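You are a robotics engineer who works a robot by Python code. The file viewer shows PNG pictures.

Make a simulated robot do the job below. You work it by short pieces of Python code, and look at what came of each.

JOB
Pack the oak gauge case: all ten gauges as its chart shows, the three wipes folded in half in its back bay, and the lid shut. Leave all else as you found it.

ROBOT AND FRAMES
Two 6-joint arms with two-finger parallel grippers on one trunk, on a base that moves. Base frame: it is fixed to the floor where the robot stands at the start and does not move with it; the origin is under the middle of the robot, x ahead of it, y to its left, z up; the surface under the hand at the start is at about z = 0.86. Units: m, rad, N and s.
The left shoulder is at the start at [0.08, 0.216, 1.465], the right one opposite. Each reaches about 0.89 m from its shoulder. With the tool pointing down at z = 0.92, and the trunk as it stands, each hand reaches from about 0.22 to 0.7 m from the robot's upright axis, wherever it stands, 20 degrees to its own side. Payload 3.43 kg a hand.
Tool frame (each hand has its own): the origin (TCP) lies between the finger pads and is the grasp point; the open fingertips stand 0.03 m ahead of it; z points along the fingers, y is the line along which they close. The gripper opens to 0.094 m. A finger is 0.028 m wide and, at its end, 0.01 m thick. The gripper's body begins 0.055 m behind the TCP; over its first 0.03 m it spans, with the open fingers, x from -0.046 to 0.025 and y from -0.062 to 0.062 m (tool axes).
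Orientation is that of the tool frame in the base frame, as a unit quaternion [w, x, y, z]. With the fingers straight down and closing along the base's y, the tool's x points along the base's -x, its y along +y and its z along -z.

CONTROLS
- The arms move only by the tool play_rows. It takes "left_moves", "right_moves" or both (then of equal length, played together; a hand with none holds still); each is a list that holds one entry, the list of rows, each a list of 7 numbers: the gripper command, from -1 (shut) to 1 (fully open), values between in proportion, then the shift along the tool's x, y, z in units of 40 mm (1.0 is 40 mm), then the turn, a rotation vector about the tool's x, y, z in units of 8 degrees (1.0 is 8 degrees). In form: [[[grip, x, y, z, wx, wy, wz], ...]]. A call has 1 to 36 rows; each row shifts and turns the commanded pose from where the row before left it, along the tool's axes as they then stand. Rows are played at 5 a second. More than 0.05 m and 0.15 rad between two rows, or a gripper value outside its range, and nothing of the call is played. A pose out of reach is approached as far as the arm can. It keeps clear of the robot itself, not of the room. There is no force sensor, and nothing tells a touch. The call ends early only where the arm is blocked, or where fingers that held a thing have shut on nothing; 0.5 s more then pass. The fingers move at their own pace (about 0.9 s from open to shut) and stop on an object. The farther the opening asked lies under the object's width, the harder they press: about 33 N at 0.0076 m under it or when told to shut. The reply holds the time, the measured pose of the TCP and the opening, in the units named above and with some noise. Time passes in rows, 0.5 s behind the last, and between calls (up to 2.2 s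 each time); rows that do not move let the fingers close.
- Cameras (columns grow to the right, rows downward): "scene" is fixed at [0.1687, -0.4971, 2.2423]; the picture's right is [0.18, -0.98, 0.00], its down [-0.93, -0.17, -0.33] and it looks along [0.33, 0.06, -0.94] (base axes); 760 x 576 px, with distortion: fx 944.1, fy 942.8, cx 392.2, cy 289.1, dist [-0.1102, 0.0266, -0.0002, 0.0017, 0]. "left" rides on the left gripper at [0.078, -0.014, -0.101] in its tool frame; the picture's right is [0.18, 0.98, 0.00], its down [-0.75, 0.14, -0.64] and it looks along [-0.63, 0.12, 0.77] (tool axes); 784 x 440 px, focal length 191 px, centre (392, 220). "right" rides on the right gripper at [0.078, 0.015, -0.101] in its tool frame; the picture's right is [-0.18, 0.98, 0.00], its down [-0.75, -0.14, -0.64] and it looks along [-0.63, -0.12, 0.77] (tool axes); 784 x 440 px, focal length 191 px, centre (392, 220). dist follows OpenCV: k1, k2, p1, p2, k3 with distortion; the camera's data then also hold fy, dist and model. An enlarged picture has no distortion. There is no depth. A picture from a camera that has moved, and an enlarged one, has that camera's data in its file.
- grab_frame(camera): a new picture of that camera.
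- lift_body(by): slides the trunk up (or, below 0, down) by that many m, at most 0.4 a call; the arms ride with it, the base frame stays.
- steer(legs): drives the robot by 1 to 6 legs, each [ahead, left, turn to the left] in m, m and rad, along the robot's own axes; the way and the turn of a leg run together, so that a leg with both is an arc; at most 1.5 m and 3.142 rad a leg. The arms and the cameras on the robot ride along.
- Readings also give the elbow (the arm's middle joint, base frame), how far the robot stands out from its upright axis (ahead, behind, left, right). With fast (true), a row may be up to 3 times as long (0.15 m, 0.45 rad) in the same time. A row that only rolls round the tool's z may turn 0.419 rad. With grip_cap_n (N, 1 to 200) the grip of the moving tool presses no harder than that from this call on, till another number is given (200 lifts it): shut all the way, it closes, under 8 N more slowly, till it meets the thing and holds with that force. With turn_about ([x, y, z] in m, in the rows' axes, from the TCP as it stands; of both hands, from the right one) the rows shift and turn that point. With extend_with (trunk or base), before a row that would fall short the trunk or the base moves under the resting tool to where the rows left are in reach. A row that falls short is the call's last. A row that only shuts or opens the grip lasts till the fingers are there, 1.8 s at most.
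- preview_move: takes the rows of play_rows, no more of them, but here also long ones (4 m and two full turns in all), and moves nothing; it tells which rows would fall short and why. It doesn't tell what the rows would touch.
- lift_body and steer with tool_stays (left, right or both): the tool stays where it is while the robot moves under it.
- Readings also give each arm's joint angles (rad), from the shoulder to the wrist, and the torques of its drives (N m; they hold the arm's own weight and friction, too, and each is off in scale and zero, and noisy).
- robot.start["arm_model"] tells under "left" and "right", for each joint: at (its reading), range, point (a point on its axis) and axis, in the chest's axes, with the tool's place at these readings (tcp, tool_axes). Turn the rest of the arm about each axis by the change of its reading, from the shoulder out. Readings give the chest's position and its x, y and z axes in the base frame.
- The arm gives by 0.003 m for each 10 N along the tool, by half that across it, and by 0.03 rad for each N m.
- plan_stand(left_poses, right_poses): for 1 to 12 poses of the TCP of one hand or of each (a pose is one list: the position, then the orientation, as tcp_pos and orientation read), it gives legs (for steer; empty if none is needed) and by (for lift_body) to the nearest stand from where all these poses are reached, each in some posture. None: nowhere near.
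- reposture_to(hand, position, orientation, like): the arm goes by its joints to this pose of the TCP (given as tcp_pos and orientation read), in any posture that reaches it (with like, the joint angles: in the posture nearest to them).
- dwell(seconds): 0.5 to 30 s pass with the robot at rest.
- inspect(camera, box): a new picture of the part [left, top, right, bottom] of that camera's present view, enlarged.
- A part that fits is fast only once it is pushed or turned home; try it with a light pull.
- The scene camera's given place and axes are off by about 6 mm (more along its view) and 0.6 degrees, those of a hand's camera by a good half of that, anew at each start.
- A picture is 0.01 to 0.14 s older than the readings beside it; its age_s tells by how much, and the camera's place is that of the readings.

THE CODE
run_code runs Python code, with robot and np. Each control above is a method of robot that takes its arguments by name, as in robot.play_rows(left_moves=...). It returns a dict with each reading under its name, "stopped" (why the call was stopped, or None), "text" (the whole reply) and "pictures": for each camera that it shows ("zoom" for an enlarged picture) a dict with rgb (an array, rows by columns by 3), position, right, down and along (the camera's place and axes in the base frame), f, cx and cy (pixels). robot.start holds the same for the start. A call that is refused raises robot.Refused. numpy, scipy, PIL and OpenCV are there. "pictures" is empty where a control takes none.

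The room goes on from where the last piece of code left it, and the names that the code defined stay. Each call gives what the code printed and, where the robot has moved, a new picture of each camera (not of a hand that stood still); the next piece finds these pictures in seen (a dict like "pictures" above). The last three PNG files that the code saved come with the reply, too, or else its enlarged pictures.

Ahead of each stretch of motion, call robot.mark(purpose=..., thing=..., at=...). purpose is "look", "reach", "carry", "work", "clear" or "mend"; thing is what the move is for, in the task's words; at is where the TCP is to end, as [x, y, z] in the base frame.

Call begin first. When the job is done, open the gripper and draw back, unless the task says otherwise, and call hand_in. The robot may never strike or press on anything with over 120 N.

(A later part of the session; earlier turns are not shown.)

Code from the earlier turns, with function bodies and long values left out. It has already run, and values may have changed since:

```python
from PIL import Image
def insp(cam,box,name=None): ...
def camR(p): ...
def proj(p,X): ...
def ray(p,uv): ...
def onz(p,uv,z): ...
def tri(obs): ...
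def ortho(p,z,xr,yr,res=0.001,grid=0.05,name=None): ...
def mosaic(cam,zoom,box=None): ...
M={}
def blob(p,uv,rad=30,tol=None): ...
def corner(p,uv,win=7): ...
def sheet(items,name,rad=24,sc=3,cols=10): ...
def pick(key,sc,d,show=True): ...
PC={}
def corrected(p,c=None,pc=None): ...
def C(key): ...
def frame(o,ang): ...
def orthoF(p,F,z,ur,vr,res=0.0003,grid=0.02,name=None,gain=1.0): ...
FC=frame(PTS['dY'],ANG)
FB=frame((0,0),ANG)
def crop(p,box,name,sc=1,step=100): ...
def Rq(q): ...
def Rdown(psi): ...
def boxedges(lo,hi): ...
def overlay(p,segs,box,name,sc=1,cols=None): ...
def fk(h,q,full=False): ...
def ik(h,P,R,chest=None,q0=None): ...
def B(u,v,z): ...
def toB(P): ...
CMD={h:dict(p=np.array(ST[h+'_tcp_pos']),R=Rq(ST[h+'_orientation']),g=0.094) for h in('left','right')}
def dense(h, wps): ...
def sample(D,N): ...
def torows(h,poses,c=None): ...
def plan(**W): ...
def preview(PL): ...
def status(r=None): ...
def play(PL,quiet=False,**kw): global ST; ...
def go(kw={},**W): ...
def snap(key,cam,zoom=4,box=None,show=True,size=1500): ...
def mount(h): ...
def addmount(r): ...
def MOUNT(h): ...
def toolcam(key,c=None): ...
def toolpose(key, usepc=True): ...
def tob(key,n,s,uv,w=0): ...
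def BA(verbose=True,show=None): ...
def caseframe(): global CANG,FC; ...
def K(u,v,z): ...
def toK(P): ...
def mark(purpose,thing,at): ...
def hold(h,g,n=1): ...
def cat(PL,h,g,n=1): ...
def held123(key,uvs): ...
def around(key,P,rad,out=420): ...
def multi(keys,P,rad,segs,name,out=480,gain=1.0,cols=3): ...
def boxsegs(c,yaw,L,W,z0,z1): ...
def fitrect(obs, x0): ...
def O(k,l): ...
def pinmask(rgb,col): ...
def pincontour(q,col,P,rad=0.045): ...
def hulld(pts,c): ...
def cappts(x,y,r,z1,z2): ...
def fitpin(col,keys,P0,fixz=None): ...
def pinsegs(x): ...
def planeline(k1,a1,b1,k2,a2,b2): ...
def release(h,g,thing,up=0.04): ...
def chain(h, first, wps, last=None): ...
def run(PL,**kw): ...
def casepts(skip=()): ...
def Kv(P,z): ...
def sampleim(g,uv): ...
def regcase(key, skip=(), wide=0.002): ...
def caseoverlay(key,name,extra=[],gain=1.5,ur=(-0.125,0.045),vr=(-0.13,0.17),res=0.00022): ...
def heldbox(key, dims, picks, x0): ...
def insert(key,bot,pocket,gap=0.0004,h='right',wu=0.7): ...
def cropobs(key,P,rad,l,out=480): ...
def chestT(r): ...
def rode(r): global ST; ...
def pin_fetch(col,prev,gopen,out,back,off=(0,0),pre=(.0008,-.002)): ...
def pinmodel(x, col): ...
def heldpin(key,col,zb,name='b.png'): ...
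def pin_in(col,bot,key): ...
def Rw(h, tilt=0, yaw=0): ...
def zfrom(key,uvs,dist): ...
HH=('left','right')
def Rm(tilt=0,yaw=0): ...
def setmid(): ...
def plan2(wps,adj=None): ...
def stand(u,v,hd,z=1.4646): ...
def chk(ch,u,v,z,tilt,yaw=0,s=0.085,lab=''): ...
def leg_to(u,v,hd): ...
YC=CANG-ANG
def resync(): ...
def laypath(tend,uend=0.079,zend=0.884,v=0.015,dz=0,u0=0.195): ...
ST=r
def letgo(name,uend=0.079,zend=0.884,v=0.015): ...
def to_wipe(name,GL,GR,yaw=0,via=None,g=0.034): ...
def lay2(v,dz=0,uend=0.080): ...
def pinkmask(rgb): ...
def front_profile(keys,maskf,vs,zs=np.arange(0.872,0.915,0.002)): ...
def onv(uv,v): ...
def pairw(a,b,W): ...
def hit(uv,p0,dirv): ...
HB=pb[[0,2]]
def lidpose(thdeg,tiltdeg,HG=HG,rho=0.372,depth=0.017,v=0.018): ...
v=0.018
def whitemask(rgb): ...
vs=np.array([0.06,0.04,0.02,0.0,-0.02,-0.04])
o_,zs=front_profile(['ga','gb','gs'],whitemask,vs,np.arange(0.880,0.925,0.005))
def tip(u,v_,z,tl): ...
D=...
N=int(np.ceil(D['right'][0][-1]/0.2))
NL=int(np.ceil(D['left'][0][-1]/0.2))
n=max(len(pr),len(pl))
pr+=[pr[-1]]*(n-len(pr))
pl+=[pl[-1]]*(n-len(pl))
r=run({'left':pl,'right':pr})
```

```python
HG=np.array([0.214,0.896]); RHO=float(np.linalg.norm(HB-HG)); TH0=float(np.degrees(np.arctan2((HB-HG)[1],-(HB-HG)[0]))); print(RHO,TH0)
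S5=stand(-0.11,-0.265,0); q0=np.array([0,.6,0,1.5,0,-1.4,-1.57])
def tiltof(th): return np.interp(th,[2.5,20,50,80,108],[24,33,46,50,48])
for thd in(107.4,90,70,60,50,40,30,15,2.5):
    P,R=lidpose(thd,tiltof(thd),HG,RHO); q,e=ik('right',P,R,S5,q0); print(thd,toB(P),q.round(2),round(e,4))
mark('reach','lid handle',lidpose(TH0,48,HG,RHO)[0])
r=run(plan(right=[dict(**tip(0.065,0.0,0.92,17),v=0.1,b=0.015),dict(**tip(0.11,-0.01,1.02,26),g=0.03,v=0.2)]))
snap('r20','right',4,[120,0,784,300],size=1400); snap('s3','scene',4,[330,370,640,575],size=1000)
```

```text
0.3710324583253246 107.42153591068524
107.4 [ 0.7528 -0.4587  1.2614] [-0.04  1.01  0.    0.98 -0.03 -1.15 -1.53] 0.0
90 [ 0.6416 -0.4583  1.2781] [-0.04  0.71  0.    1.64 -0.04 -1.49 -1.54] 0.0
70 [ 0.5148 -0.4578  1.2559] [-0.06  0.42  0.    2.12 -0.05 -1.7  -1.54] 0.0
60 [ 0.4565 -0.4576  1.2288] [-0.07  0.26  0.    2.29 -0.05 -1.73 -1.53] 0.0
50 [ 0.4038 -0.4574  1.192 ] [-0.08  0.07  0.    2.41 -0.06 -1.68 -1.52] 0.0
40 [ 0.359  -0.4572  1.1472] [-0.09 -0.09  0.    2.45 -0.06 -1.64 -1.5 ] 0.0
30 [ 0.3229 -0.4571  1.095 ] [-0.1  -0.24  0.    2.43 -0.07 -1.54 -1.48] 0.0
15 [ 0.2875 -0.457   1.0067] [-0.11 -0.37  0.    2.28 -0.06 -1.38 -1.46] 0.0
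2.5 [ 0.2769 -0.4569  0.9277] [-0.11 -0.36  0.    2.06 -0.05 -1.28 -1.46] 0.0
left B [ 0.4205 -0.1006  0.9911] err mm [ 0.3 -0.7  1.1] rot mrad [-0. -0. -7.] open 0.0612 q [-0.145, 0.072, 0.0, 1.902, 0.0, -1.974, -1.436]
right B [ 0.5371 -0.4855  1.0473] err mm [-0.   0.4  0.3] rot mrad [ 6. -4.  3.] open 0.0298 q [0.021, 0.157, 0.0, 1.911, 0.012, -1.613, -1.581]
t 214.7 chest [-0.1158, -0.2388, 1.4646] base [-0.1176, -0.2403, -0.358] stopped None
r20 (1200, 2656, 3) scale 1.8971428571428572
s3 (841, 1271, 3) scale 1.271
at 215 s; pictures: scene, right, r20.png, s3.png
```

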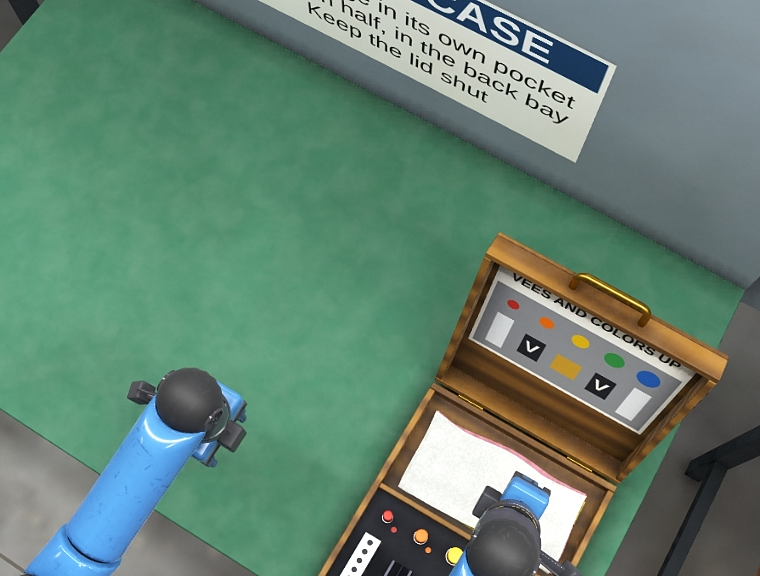

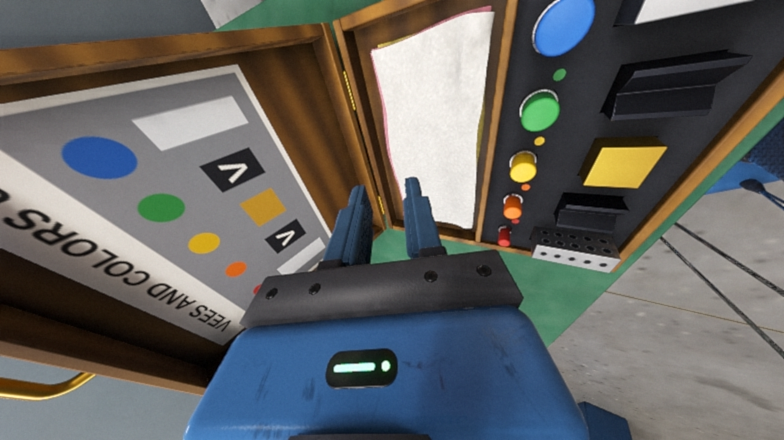

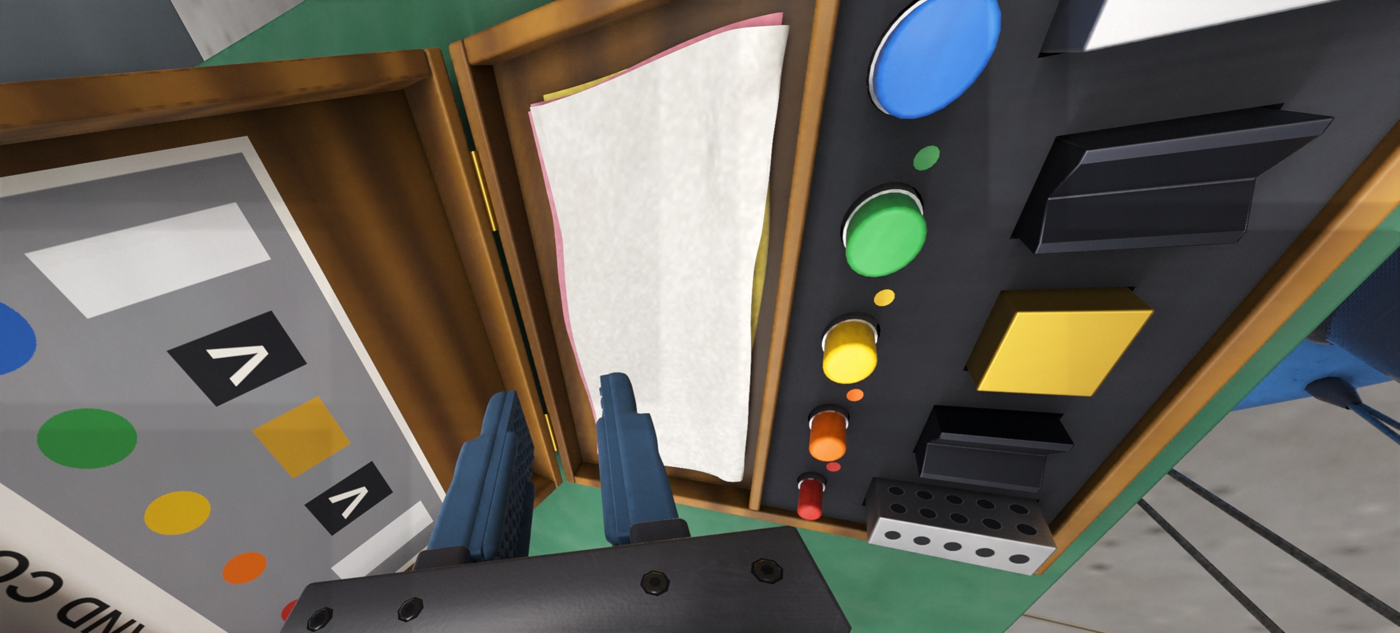

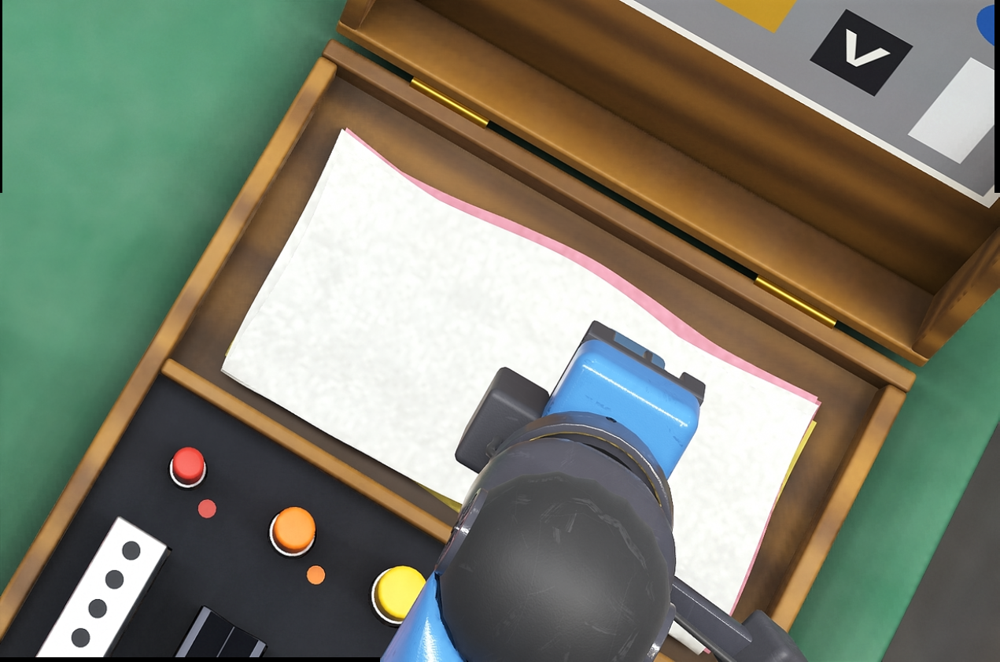

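```python
snap('r21','right',4,[0,300,240,440],show=False)
bar=[K(HB[0],v_,HB[1]) for v_ in(-0.02,0.055)]
posts=[[K(0.3166,v_,1.2179),K(HB[0],v_,HB[1])] for v_ in(0.0627,-0.0266)]
rim=[K(0.3005,-0.1335,1.2221),K(0.3005,0.1695,1.2221)]
overlay(corrected(M['r21']),[bar,rim]+posts,(0,0,960,560),'a.png',1.4)
print(toK(onz(corrected(M['r20']),np.array([[533,107],[789,25],[742,481]])*M['r20']['sc'],0.885)))
for a,b in(((789,25),(698,654)),((742,481),(221,371))):
    X,e=tri([(corrected(M['r20']),np.array(a)*M['r20']['sc']),(C('s3') if 's3' in PC else corrected(M['s3']),np.array(b)*M['s3']['sc'])]); print(toK(X),e)
```

```text
r21 (560, 960, 3) scale 1.0
[[ 0.1779 -0.1036  0.885 ]
 [ 0.0579 -0.106   0.885 ]
 [ 0.057   0.1395  0.885 ]]
[ 0.0588 -0.1071  0.87  ] [0.0004 0.0004]
[0.056  0.1372 0.8873] [0.0008 0.0008]
at 215 s; pictures: a.png
```

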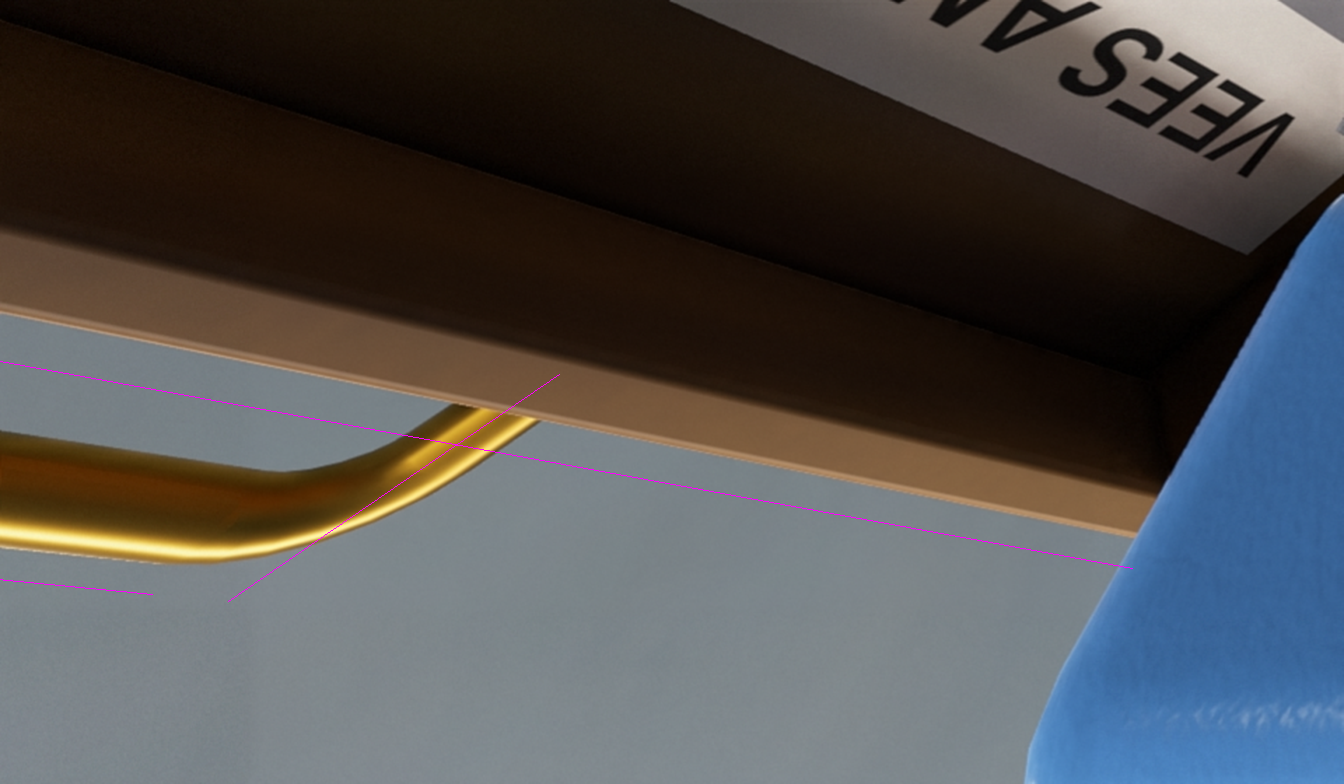

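```python
def ray2d(qc,uv):
    d=ray(qc,np.array(uv,float)); c=toK(qc['position']); return c[[0,2]],np.array([d@FC[1],d[2]])
def x2d(L):
    A=np.zeros((2,2));b=np.zeros(2)
    for p,d in L:
        d=d/np.linalg.norm(d); Mx=np.eye(2)-np.outer(d,d); A+=Mx; b+=Mx@p
    return np.linalg.solve(A,b)
qh=corrected(M['r21']); qs=C('s0')
for a in((0,488),(150,506)):
    HB=x2d([ray2d(qh,np.array(a)/1.4),ray2d(qs,(1700+822,900+301))]); print('bar',HB)
e1=x2d([ray2d(qh,np.array((0,431))/1.4),ray2d(qs,(1700+822,900+301))]); e2=x2d([ray2d(qh,np.array((0,546))/1.4),ray2d(qs,(1700+822,900+301))]); print('dia~',np.linalg.norm(e1-e2))
RIM=x2d([ray2d(qh,np.array((0,312))/1.4),ray2d(qs,(1700+770,900+408))]); print('rim',RIM,np.linalg.norm(RIM-HG),np.degrees(np.arctan2((RIM-HG)[1],-(RIM-HG)[0])))
RHO=float(np.linalg.norm(HB-HG)); TH0=float(np.degrees(np.arctan2((HB-HG)[1],-(HB-HG)[0]))); print(RHO,TH0)
```

```text
bar [0.3282 1.2429]
bar [0.3282 1.2428]
dia~ 0.009701662054148106
rim [0.3019 1.2186] 0.33431962126570214 105.24073981824597
0.3651158768250547 108.23380855315882
at 215 s; pictures: none, as the robot has not moved
```

```python
r=robot.steer(legs=[leg_to(-0.11,-0.265,0)]); rode(r)
P,R=lidpose(TH0,48,HG,RHO); pre=P-R[:,2]*0.04
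r=run(plan(right=[dict(**tip(0.17,0.012,1.21,42),g=0.024,b=0.08),dict(p=pre-R[:,2]*0.035+[0,0,0.004],R=R,b=0.02),dict(p=pre,v=0.1)]))
print(toB(np.array(r['chest position'])),r['chest axes'])
snap('r22','right',5,[250,40,560,270],size=1100); snap('s4','scene',3,[330,230,760,575],size=1100)
```

```text
left B [ 0.3302 -0.1033  0.9928] err mm [ 1.9 -1.3  2.7] rot mrad [-1. -3. -7.] open 0.0612 q [-0.145, 0.07, 0.0, 1.904, 0.0, -1.974, -1.436]
right B [ 0.4445 -0.4881  1.0493] err mm [1.3 0.7 2.2] rot mrad [-2. -9. -1.] open 0.0298 q [0.017, 0.154, 0.0, 1.913, 0.007, -1.607, -1.58]
t 216.3 chest [-0.2029, -0.2069, 1.4647] base [-0.1957, -0.2048, -0.359] stopped None
left B [ 0.3338 -0.1034  0.991 ] err mm [ 5.3 -2.6  0.9] rot mrad [-0. -0. -7.] open 0.0612 q [-0.145, 0.072, 0.0, 1.902, 0.0, -1.974, -1.436]
right B [ 0.7292 -0.4576  1.2826] err mm [ 3.  -0.   1.7] rot mrad [ 1. -4.  4.] open 0.0238 q [-0.038, 0.956, 0.0, 1.161, -0.028, -1.274, -1.538]
t 219.3 chest [-0.1978, -0.2089, 1.4646] base [-0.1957, -0.2048, -0.359] stopped None
[-0.1113 -0.2653  1.4646] [[0.9354, -0.3535, -0.0003], [0.3535, 0.9354, -0.0001], [0.0003, 0.0, 1.0]]
r22 (1150, 1550, 3) scale 1.4090909090909092
s4 (1063, 1327, 3) scale 1.2063636363636363
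at 219 s; pictures: scene, right, left, r22.png, s4.png
```

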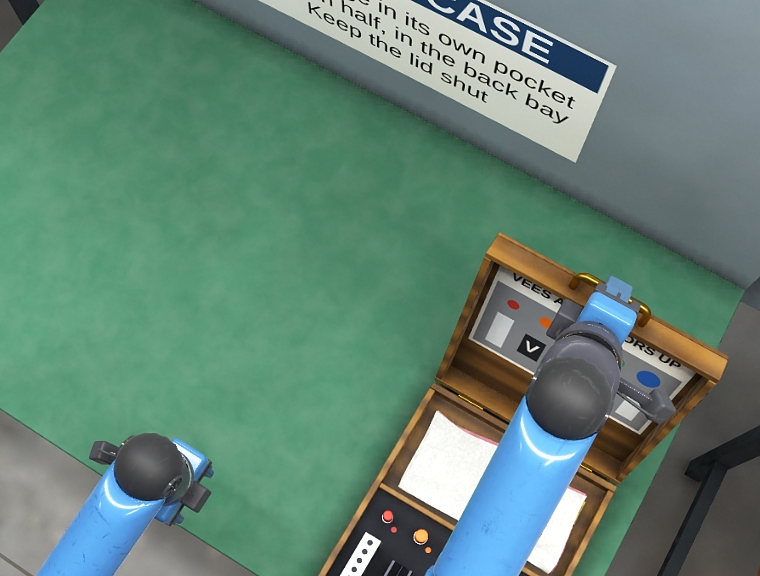

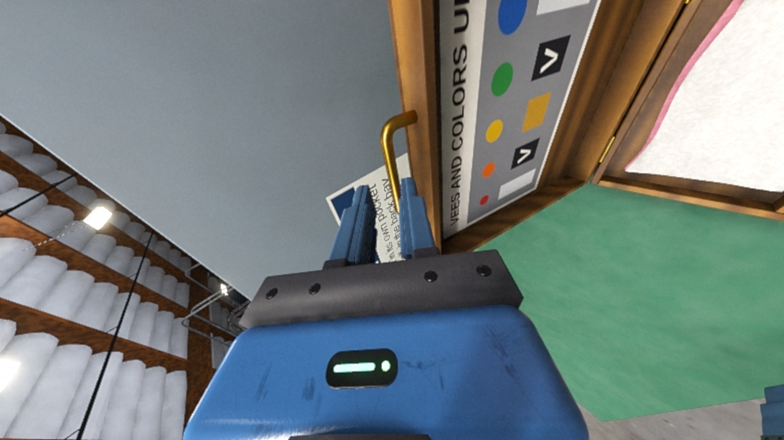

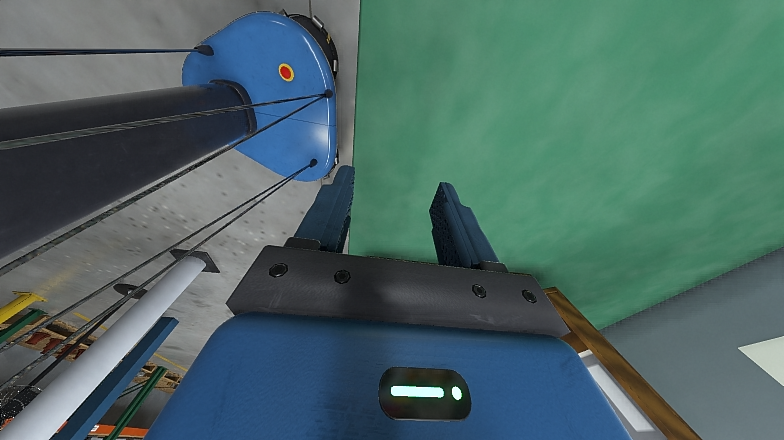

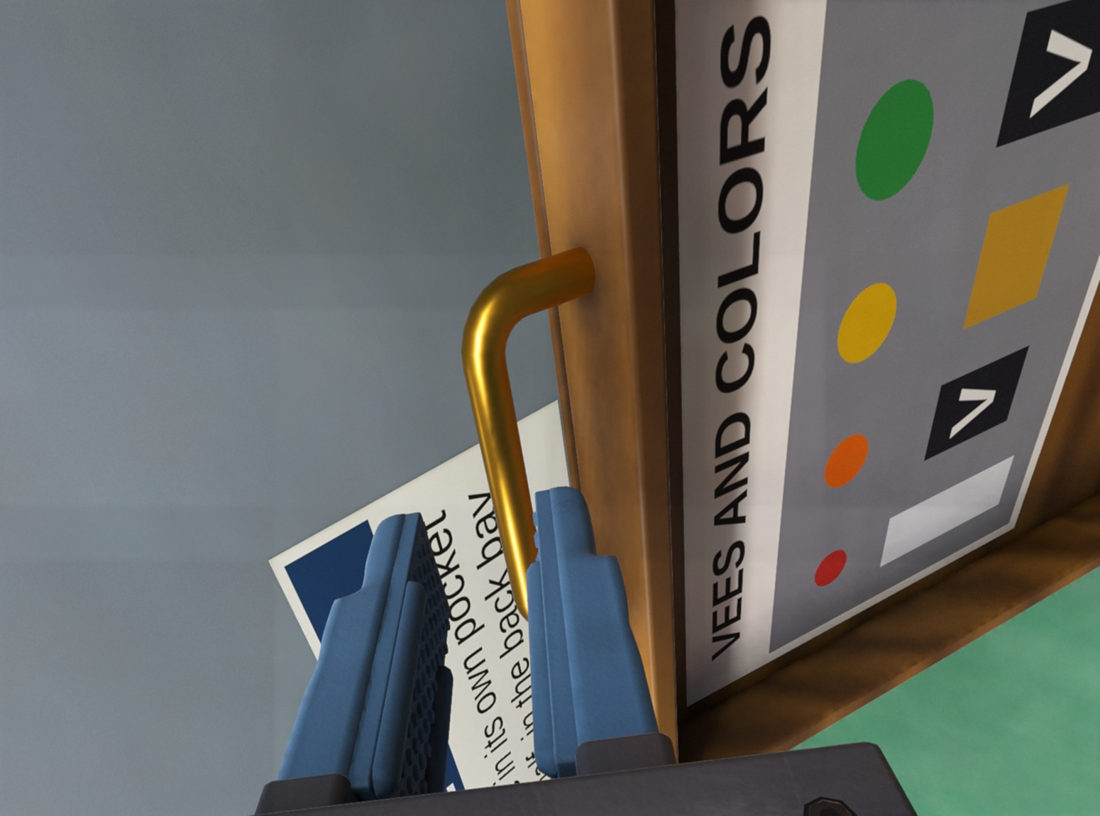

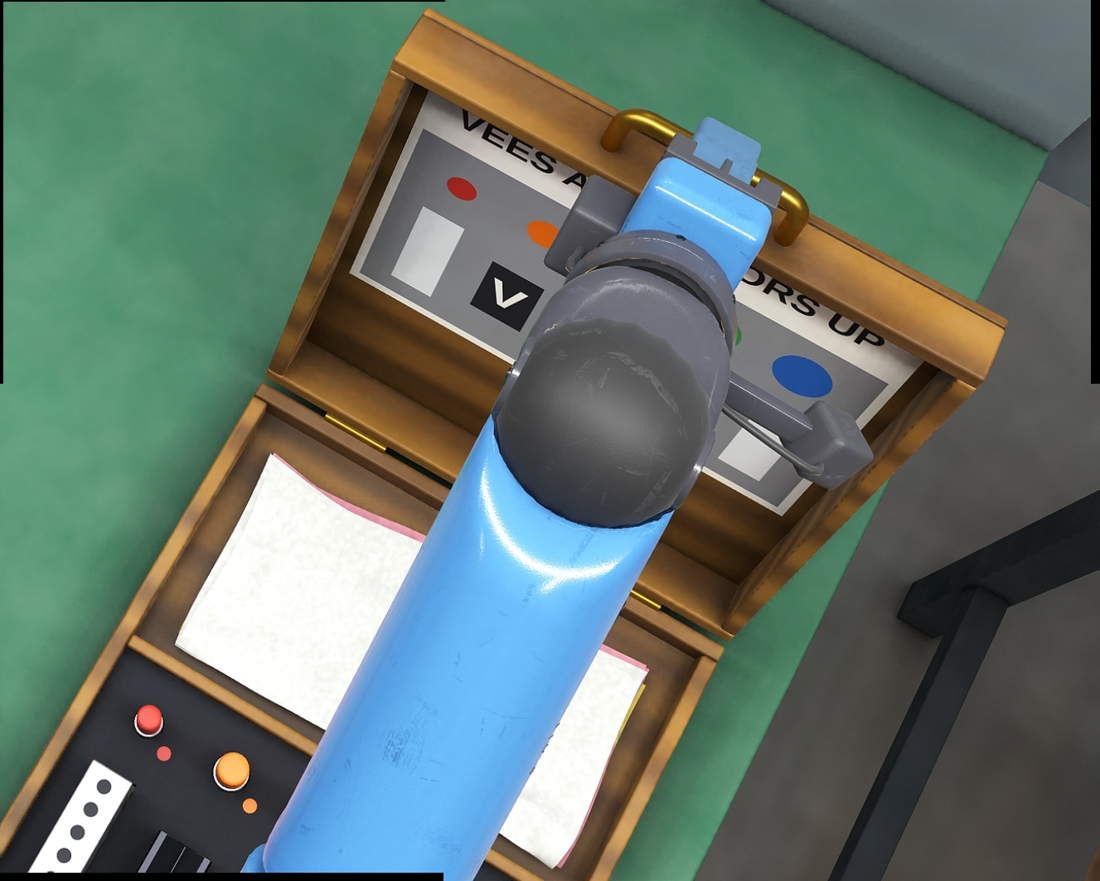

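```python
snap('r23','right',zoom=3)
r=robot.grab_frame(camera='scene'); Image.fromarray(r['pictures']['scene']['rgb']).save('sc.png')
print(ST['right_tcp_pos'],ST['right_opening'],ST['right_joint angles'])
```

```text
r23 (1320, 2352, 3) scale 1.568
[0.5206, -0.6856, 1.2826] 0.0238 [-0.038, 0.956, 0.0, 1.161, -0.028, -1.274, -1.538]
at 219 s; pictures: r23.png, sc.png
```

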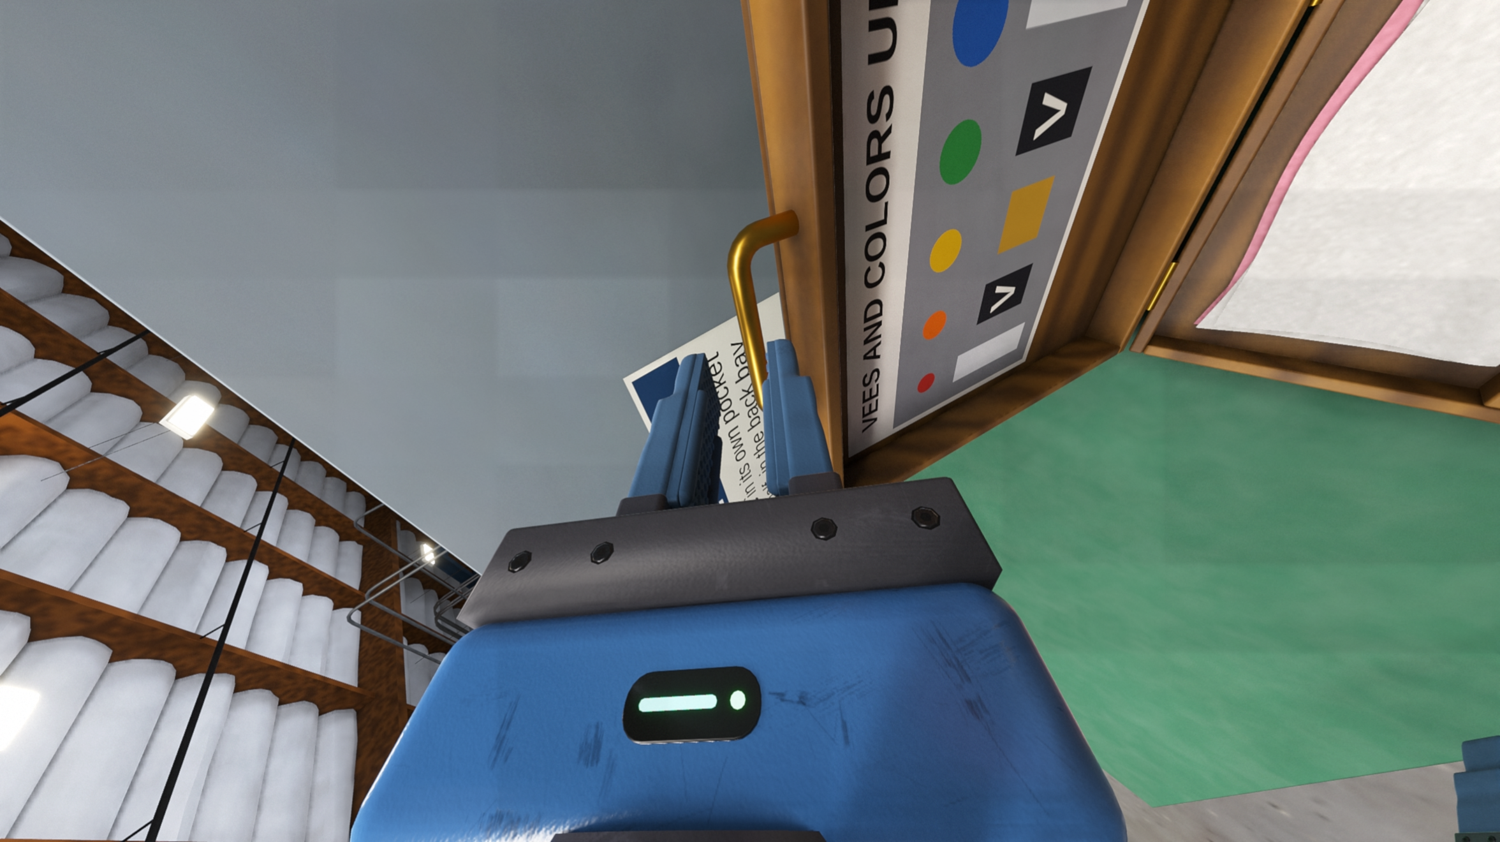

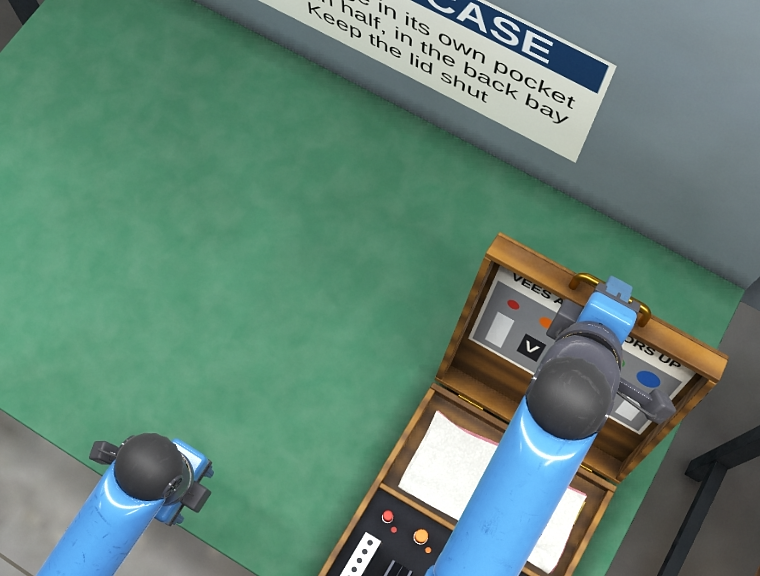

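```python
q=corrected(M['r23']); sc=M['r23']['sc']
segs=[[K(HB[0],v,HB[1]) for v in (-0.027,0.063)]]
p,R=toolpose('r23',False)
print(toK(p),toK(np.array(ST['right_tcp_pos'])))
segs.append([p+R[:,2]*0.057+R[:,0]*x for x in (-0.04,0.04)])
for s in (-1,1):
    segs.append([p+R[:,2]*0.03+R[:,1]*0.012*s+R[:,0]*x for x in (-0.014,0.014)])
overlay(q,segs,(900,250,1450,800),'ov.png',2,cols=[(255,0,255),(0,255,0),(255,0,0),(255,0,0)])
for uv in [(739,275),(745,320),(752,360)]:
    o,d=ray2d(q,np.array(uv)*sc); d=d/np.linalg.norm(d)
    e=HB-o; print('miss',d[0]*e[1]-d[1]*e[0],'dir',d)
print(toK(lidpose(TH0,48,HG,RHO)[0]))
```

```text
[0.2898 0.0193 1.2834] [0.2887 0.0191 1.2826]
miss 6.889934363592254e-05 dir [ 0.8015 -0.598 ]
miss -0.0013085238460824045 dir [ 0.8067 -0.591 ]
miss -0.0019346677089072811 dir [ 0.809  -0.5878]
[0.3156 0.018  1.2542]
at 219 s; pictures: ov.png
```

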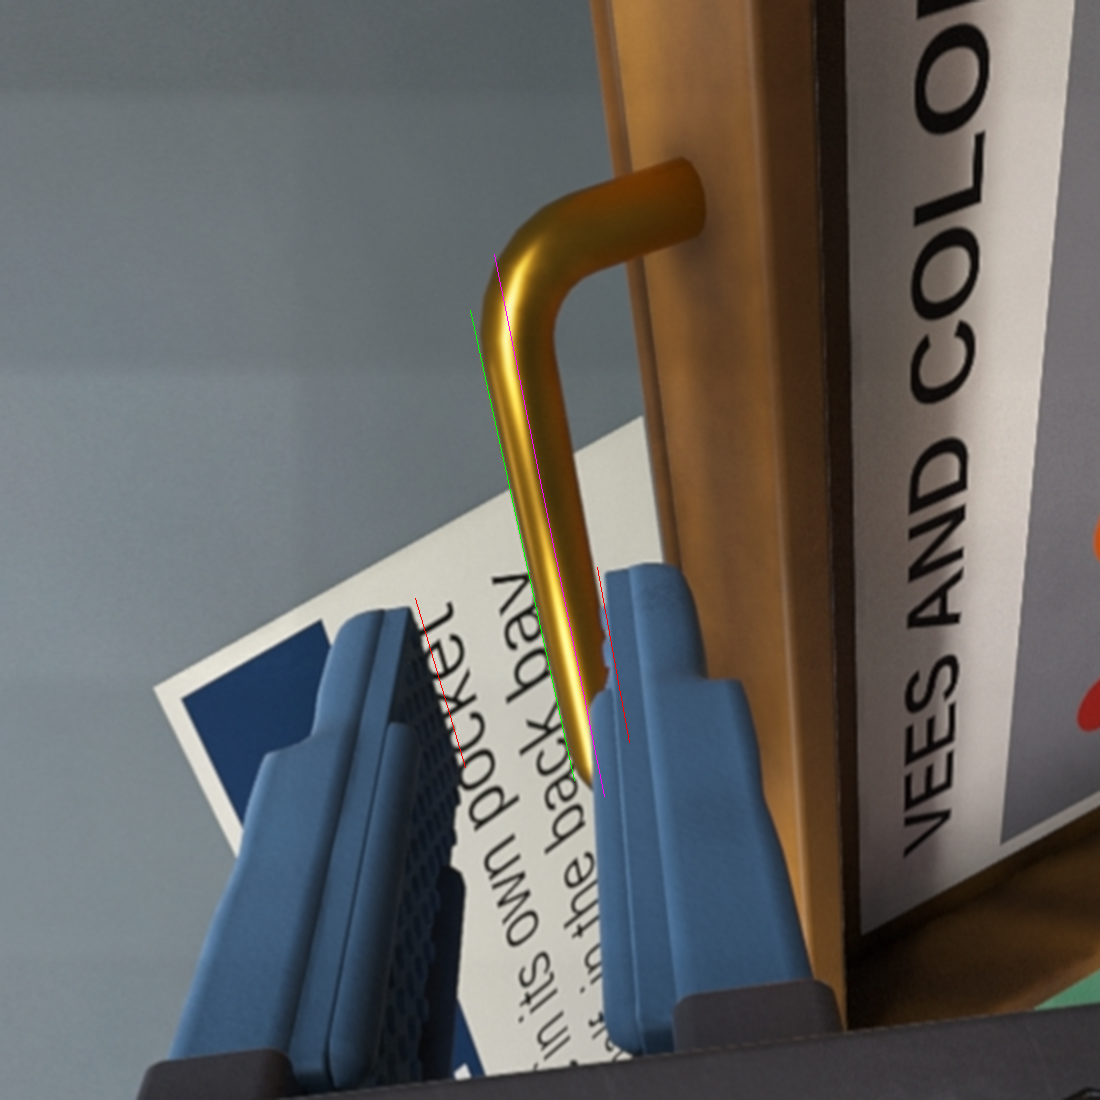

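```python
resync()
p,R=lidpose(TH0,48,HG,RHO,depth=0.016)
print(toK(CMD['right']['p']),toK(p))
mark('reach','lid handle',p)
PL=plan(right=[dict(p=p,R=R,g=0.024,v=0.08)])
PL=cat(PL,'right',0.0)
r=run(PL,grip_cap_n=30)
print(ST['right_joint torques'])
snap('r24','right',zoom=3)
```

```text
[0.2887 0.0191 1.2821] [0.3164 0.018  1.2535]
left B [ 0.3335 -0.1036  0.9912] err mm [-0.4 -0.1  0.7] rot mrad [-0. -0. -7.] open 0.0612 q [-0.145, 0.072, 0.0, 1.904, 0.0, -1.974, -1.436]
right B [ 0.7557 -0.4588  1.2508] err mm [-1.1  0.4 -2.7] rot mrad [ 9.  1. -4.] open 0.0096 q [-0.035, 1.016, 0.0, 0.935, -0.028, -1.117, -1.524]
t 221.0 chest [-0.1984, -0.209, 1.4645] base [-0.1959, -0.2047, -0.359] stopped None
[-0.72, 30.22, 0.27, 12.1, -0.49, 2.46, -0.22]
r24 (1320, 2352, 3) scale 1.568
at 221 s; pictures: scene, right, r24.png
```

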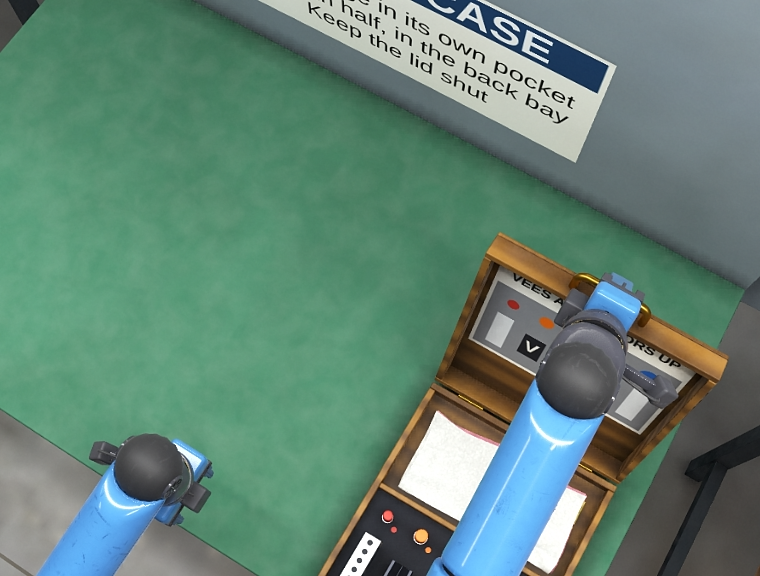

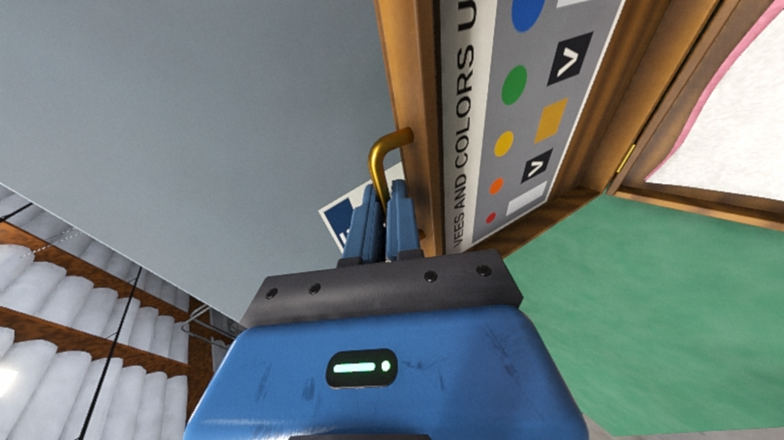

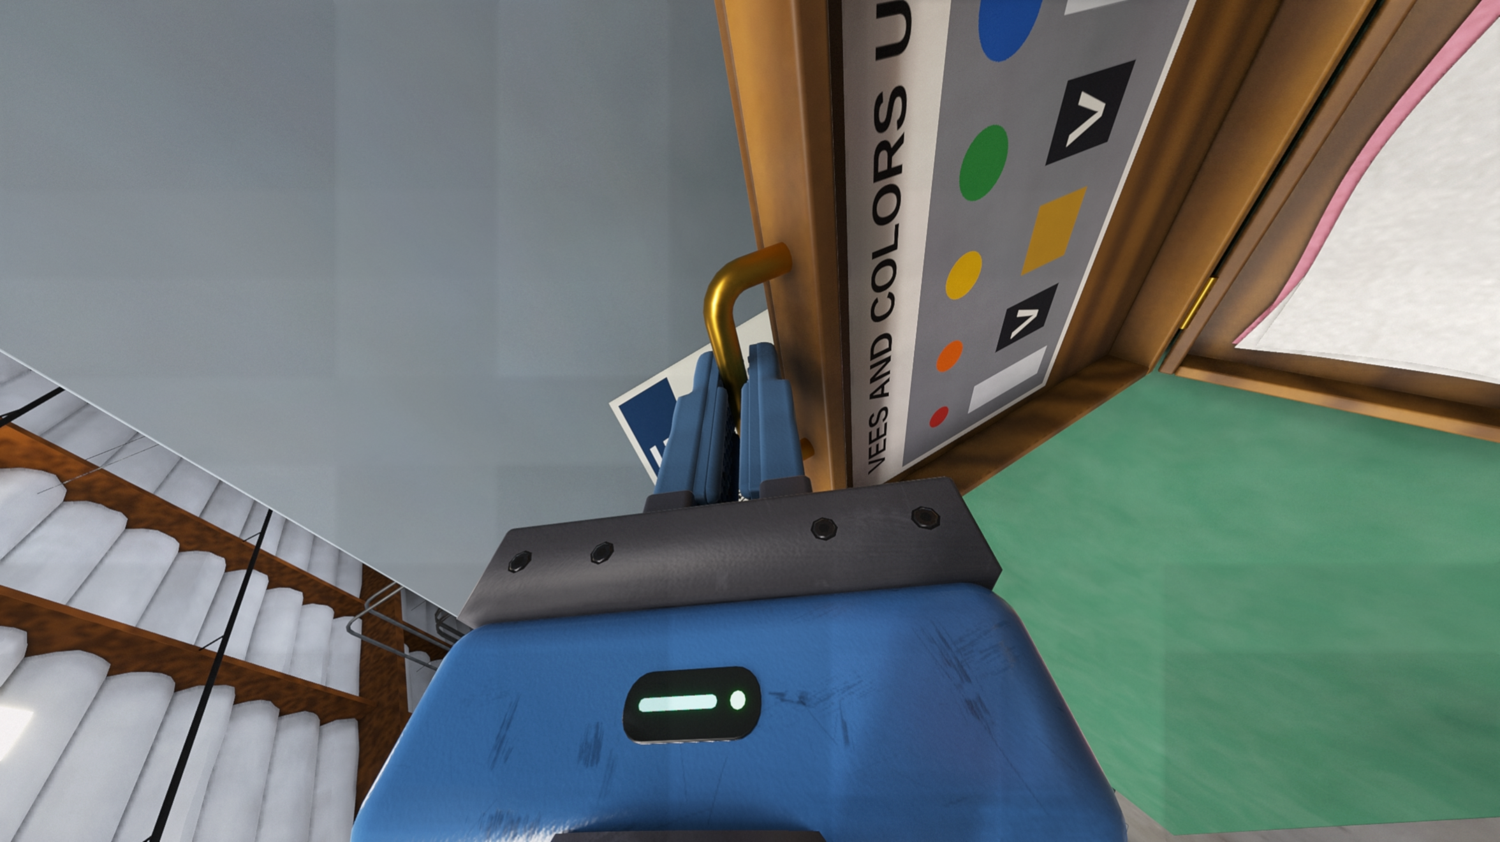

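```python
wps=[]
for th in np.linspace(TH0,30,17)[1:]:
    rho=RHO-np.interp(th,[30,80,108],[0.0,0.0015,0.0015])
    p,R=lidpose(th,tiltof(th),HG,rho,depth=0.016)
    wps.append(dict(p=p,R=R,g=0.0,v=0.14,b=0.02))
mark('work','lid',wps[-1]['p'])
PL=plan(right=wps); print(len(PL['right']))
r=run(PL)
print(ST['right_joint torques'])
snap('r25','right',zoom=3)
```

```text
19
left B [ 0.3337 -0.1033  0.9911] err mm [-0.1  0.1  0.6] rot mrad [-0. -0. -7.] open 0.0612 q [-0.145, 0.072, 0.0, 1.902, 0.0, -1.974, -1.436]
right B [ 0.3295 -0.4572  1.09  ] err mm [ 0.8 -0.4 -1.3] rot mrad [-0. -7.  6.] open 0.0096 q [-0.098, -0.227, 0.0, 2.4, -0.056, -1.517, -1.492]
t 225.3 chest [-0.198, -0.2086, 1.4646] base [-0.1957, -0.2048, -0.359] stopped None
[-1.09, 5.93, 0.35, 9.33, -0.26, 1.19, 0.19]
r25 (1320, 2352, 3) scale 1.568
at 225 s; pictures: scene, right, r25.png
```

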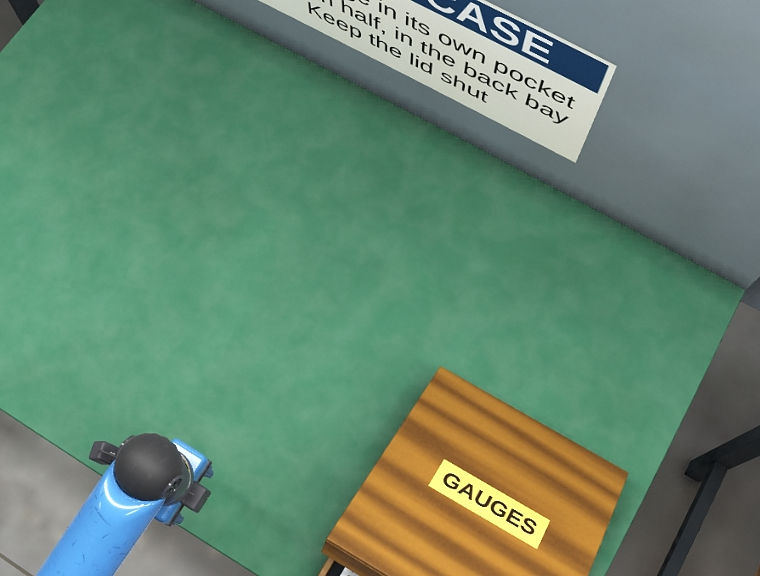

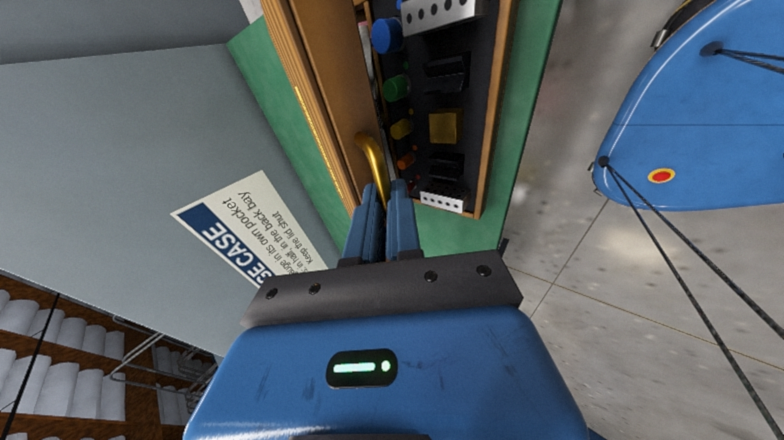

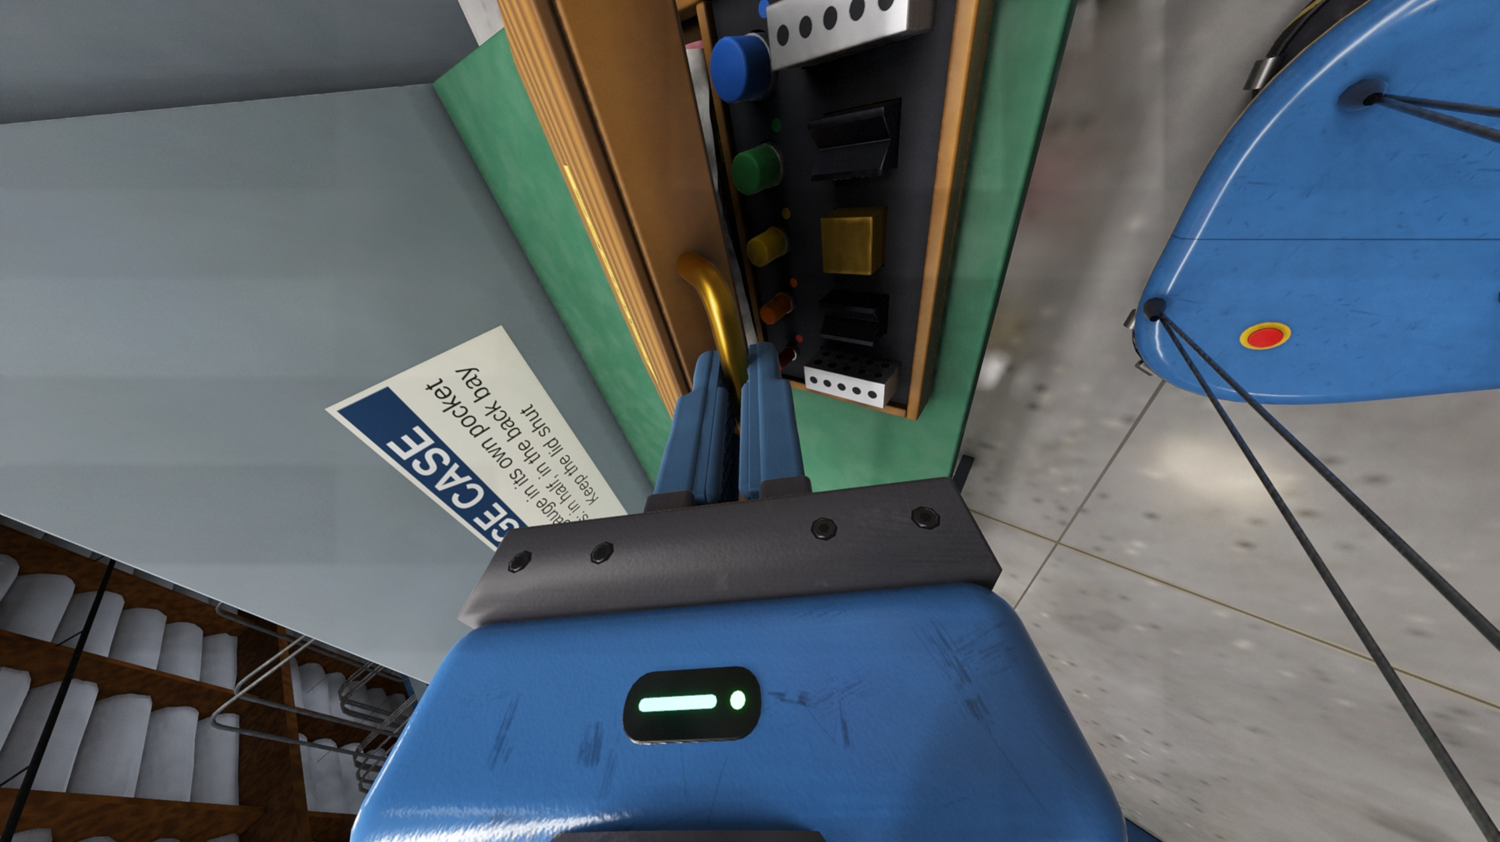

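```python
ims=[]
for key in ('r24','r25'):
    q=corrected(M[key]); p,R=toolpose(key,False)
    segs=[];cols=[]
    for dz,c in ((0.016,(255,0,255)),(0.026,(0,255,0))):
        for s in (-1,1):
            segs.append([p+R[:,2]*dz+R[:,0]*x+R[:,1]*s*0.005 for x in (0.0,0.034)]);cols.append(c)
        segs.append([p+R[:,2]*dz+R[:,0]*0.045+R[:,1]*s*0.005 for s in (-1,1)]);cols.append(c)
    ims.append(overlay(q,segs,(1020,350,1280,680),None,3,cols=cols))
W=Image.new('RGB',(ims[0].width*2,ims[0].height)); W.paste(ims[0],(0,0)); W.paste(ims[1],(ims[0].width,0)); W.save('ov.png')
```

```text
at 225 s; pictures: ov.png
```

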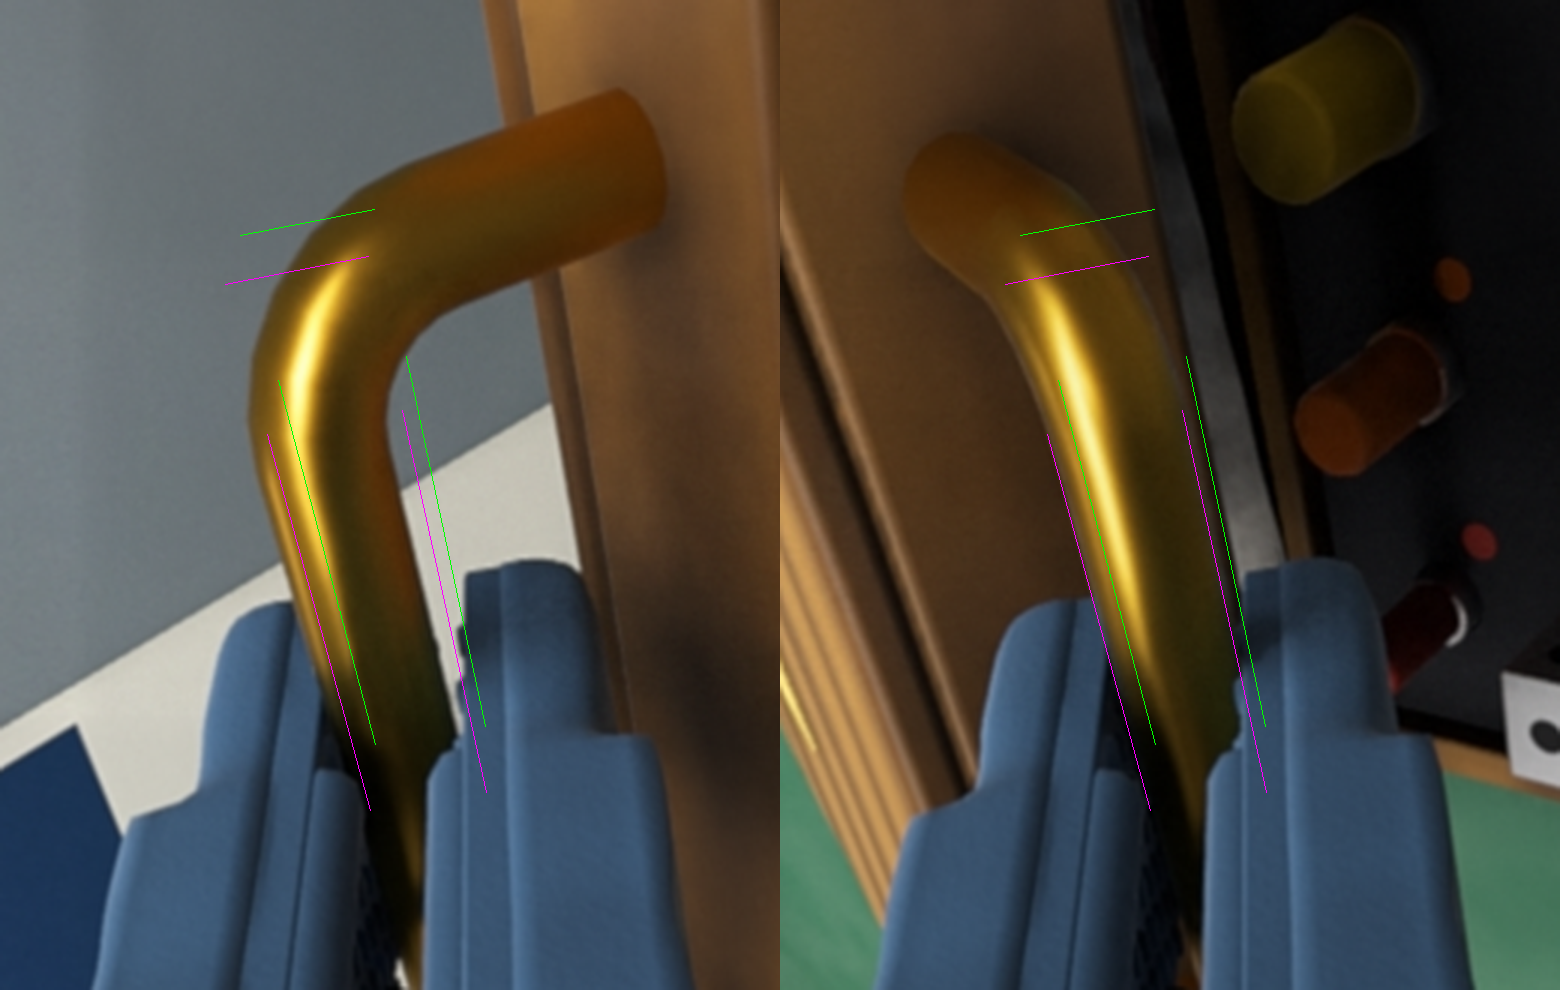

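```python
q=corrected(M['r25']); sc=M['r25']['sc']
segs=[[K(-0.122,-0.133,0.894),K(-0.122,0.170,0.894)],[K(-0.122,0.170,0.894),K(0.0,0.170,0.894)],[K(-0.122,-0.133,0.860),K(-0.122,0.170,0.860)]]
segs.append([K(-0.004,0,0.884),K(0.004,0,0.884)]);segs.append([K(0,-0.004,0.884),K(0,0.004,0.884)])
overlay(q,segs,(1050,0,1650,700),'ov.png',2)
print(toolpose('r25',False)[0],ST['right_tcp_pos'])
# scene view of the lid
snap('s25','scene',zoom=3,box=(300,340,660,576))
```

```text
[ 0.1481 -0.5445  1.0906] [0.1468, -0.5441, 1.09]
s25 (725, 1107, 3) scale 1.0
at 225 s; pictures: ov.png, s25.png
```

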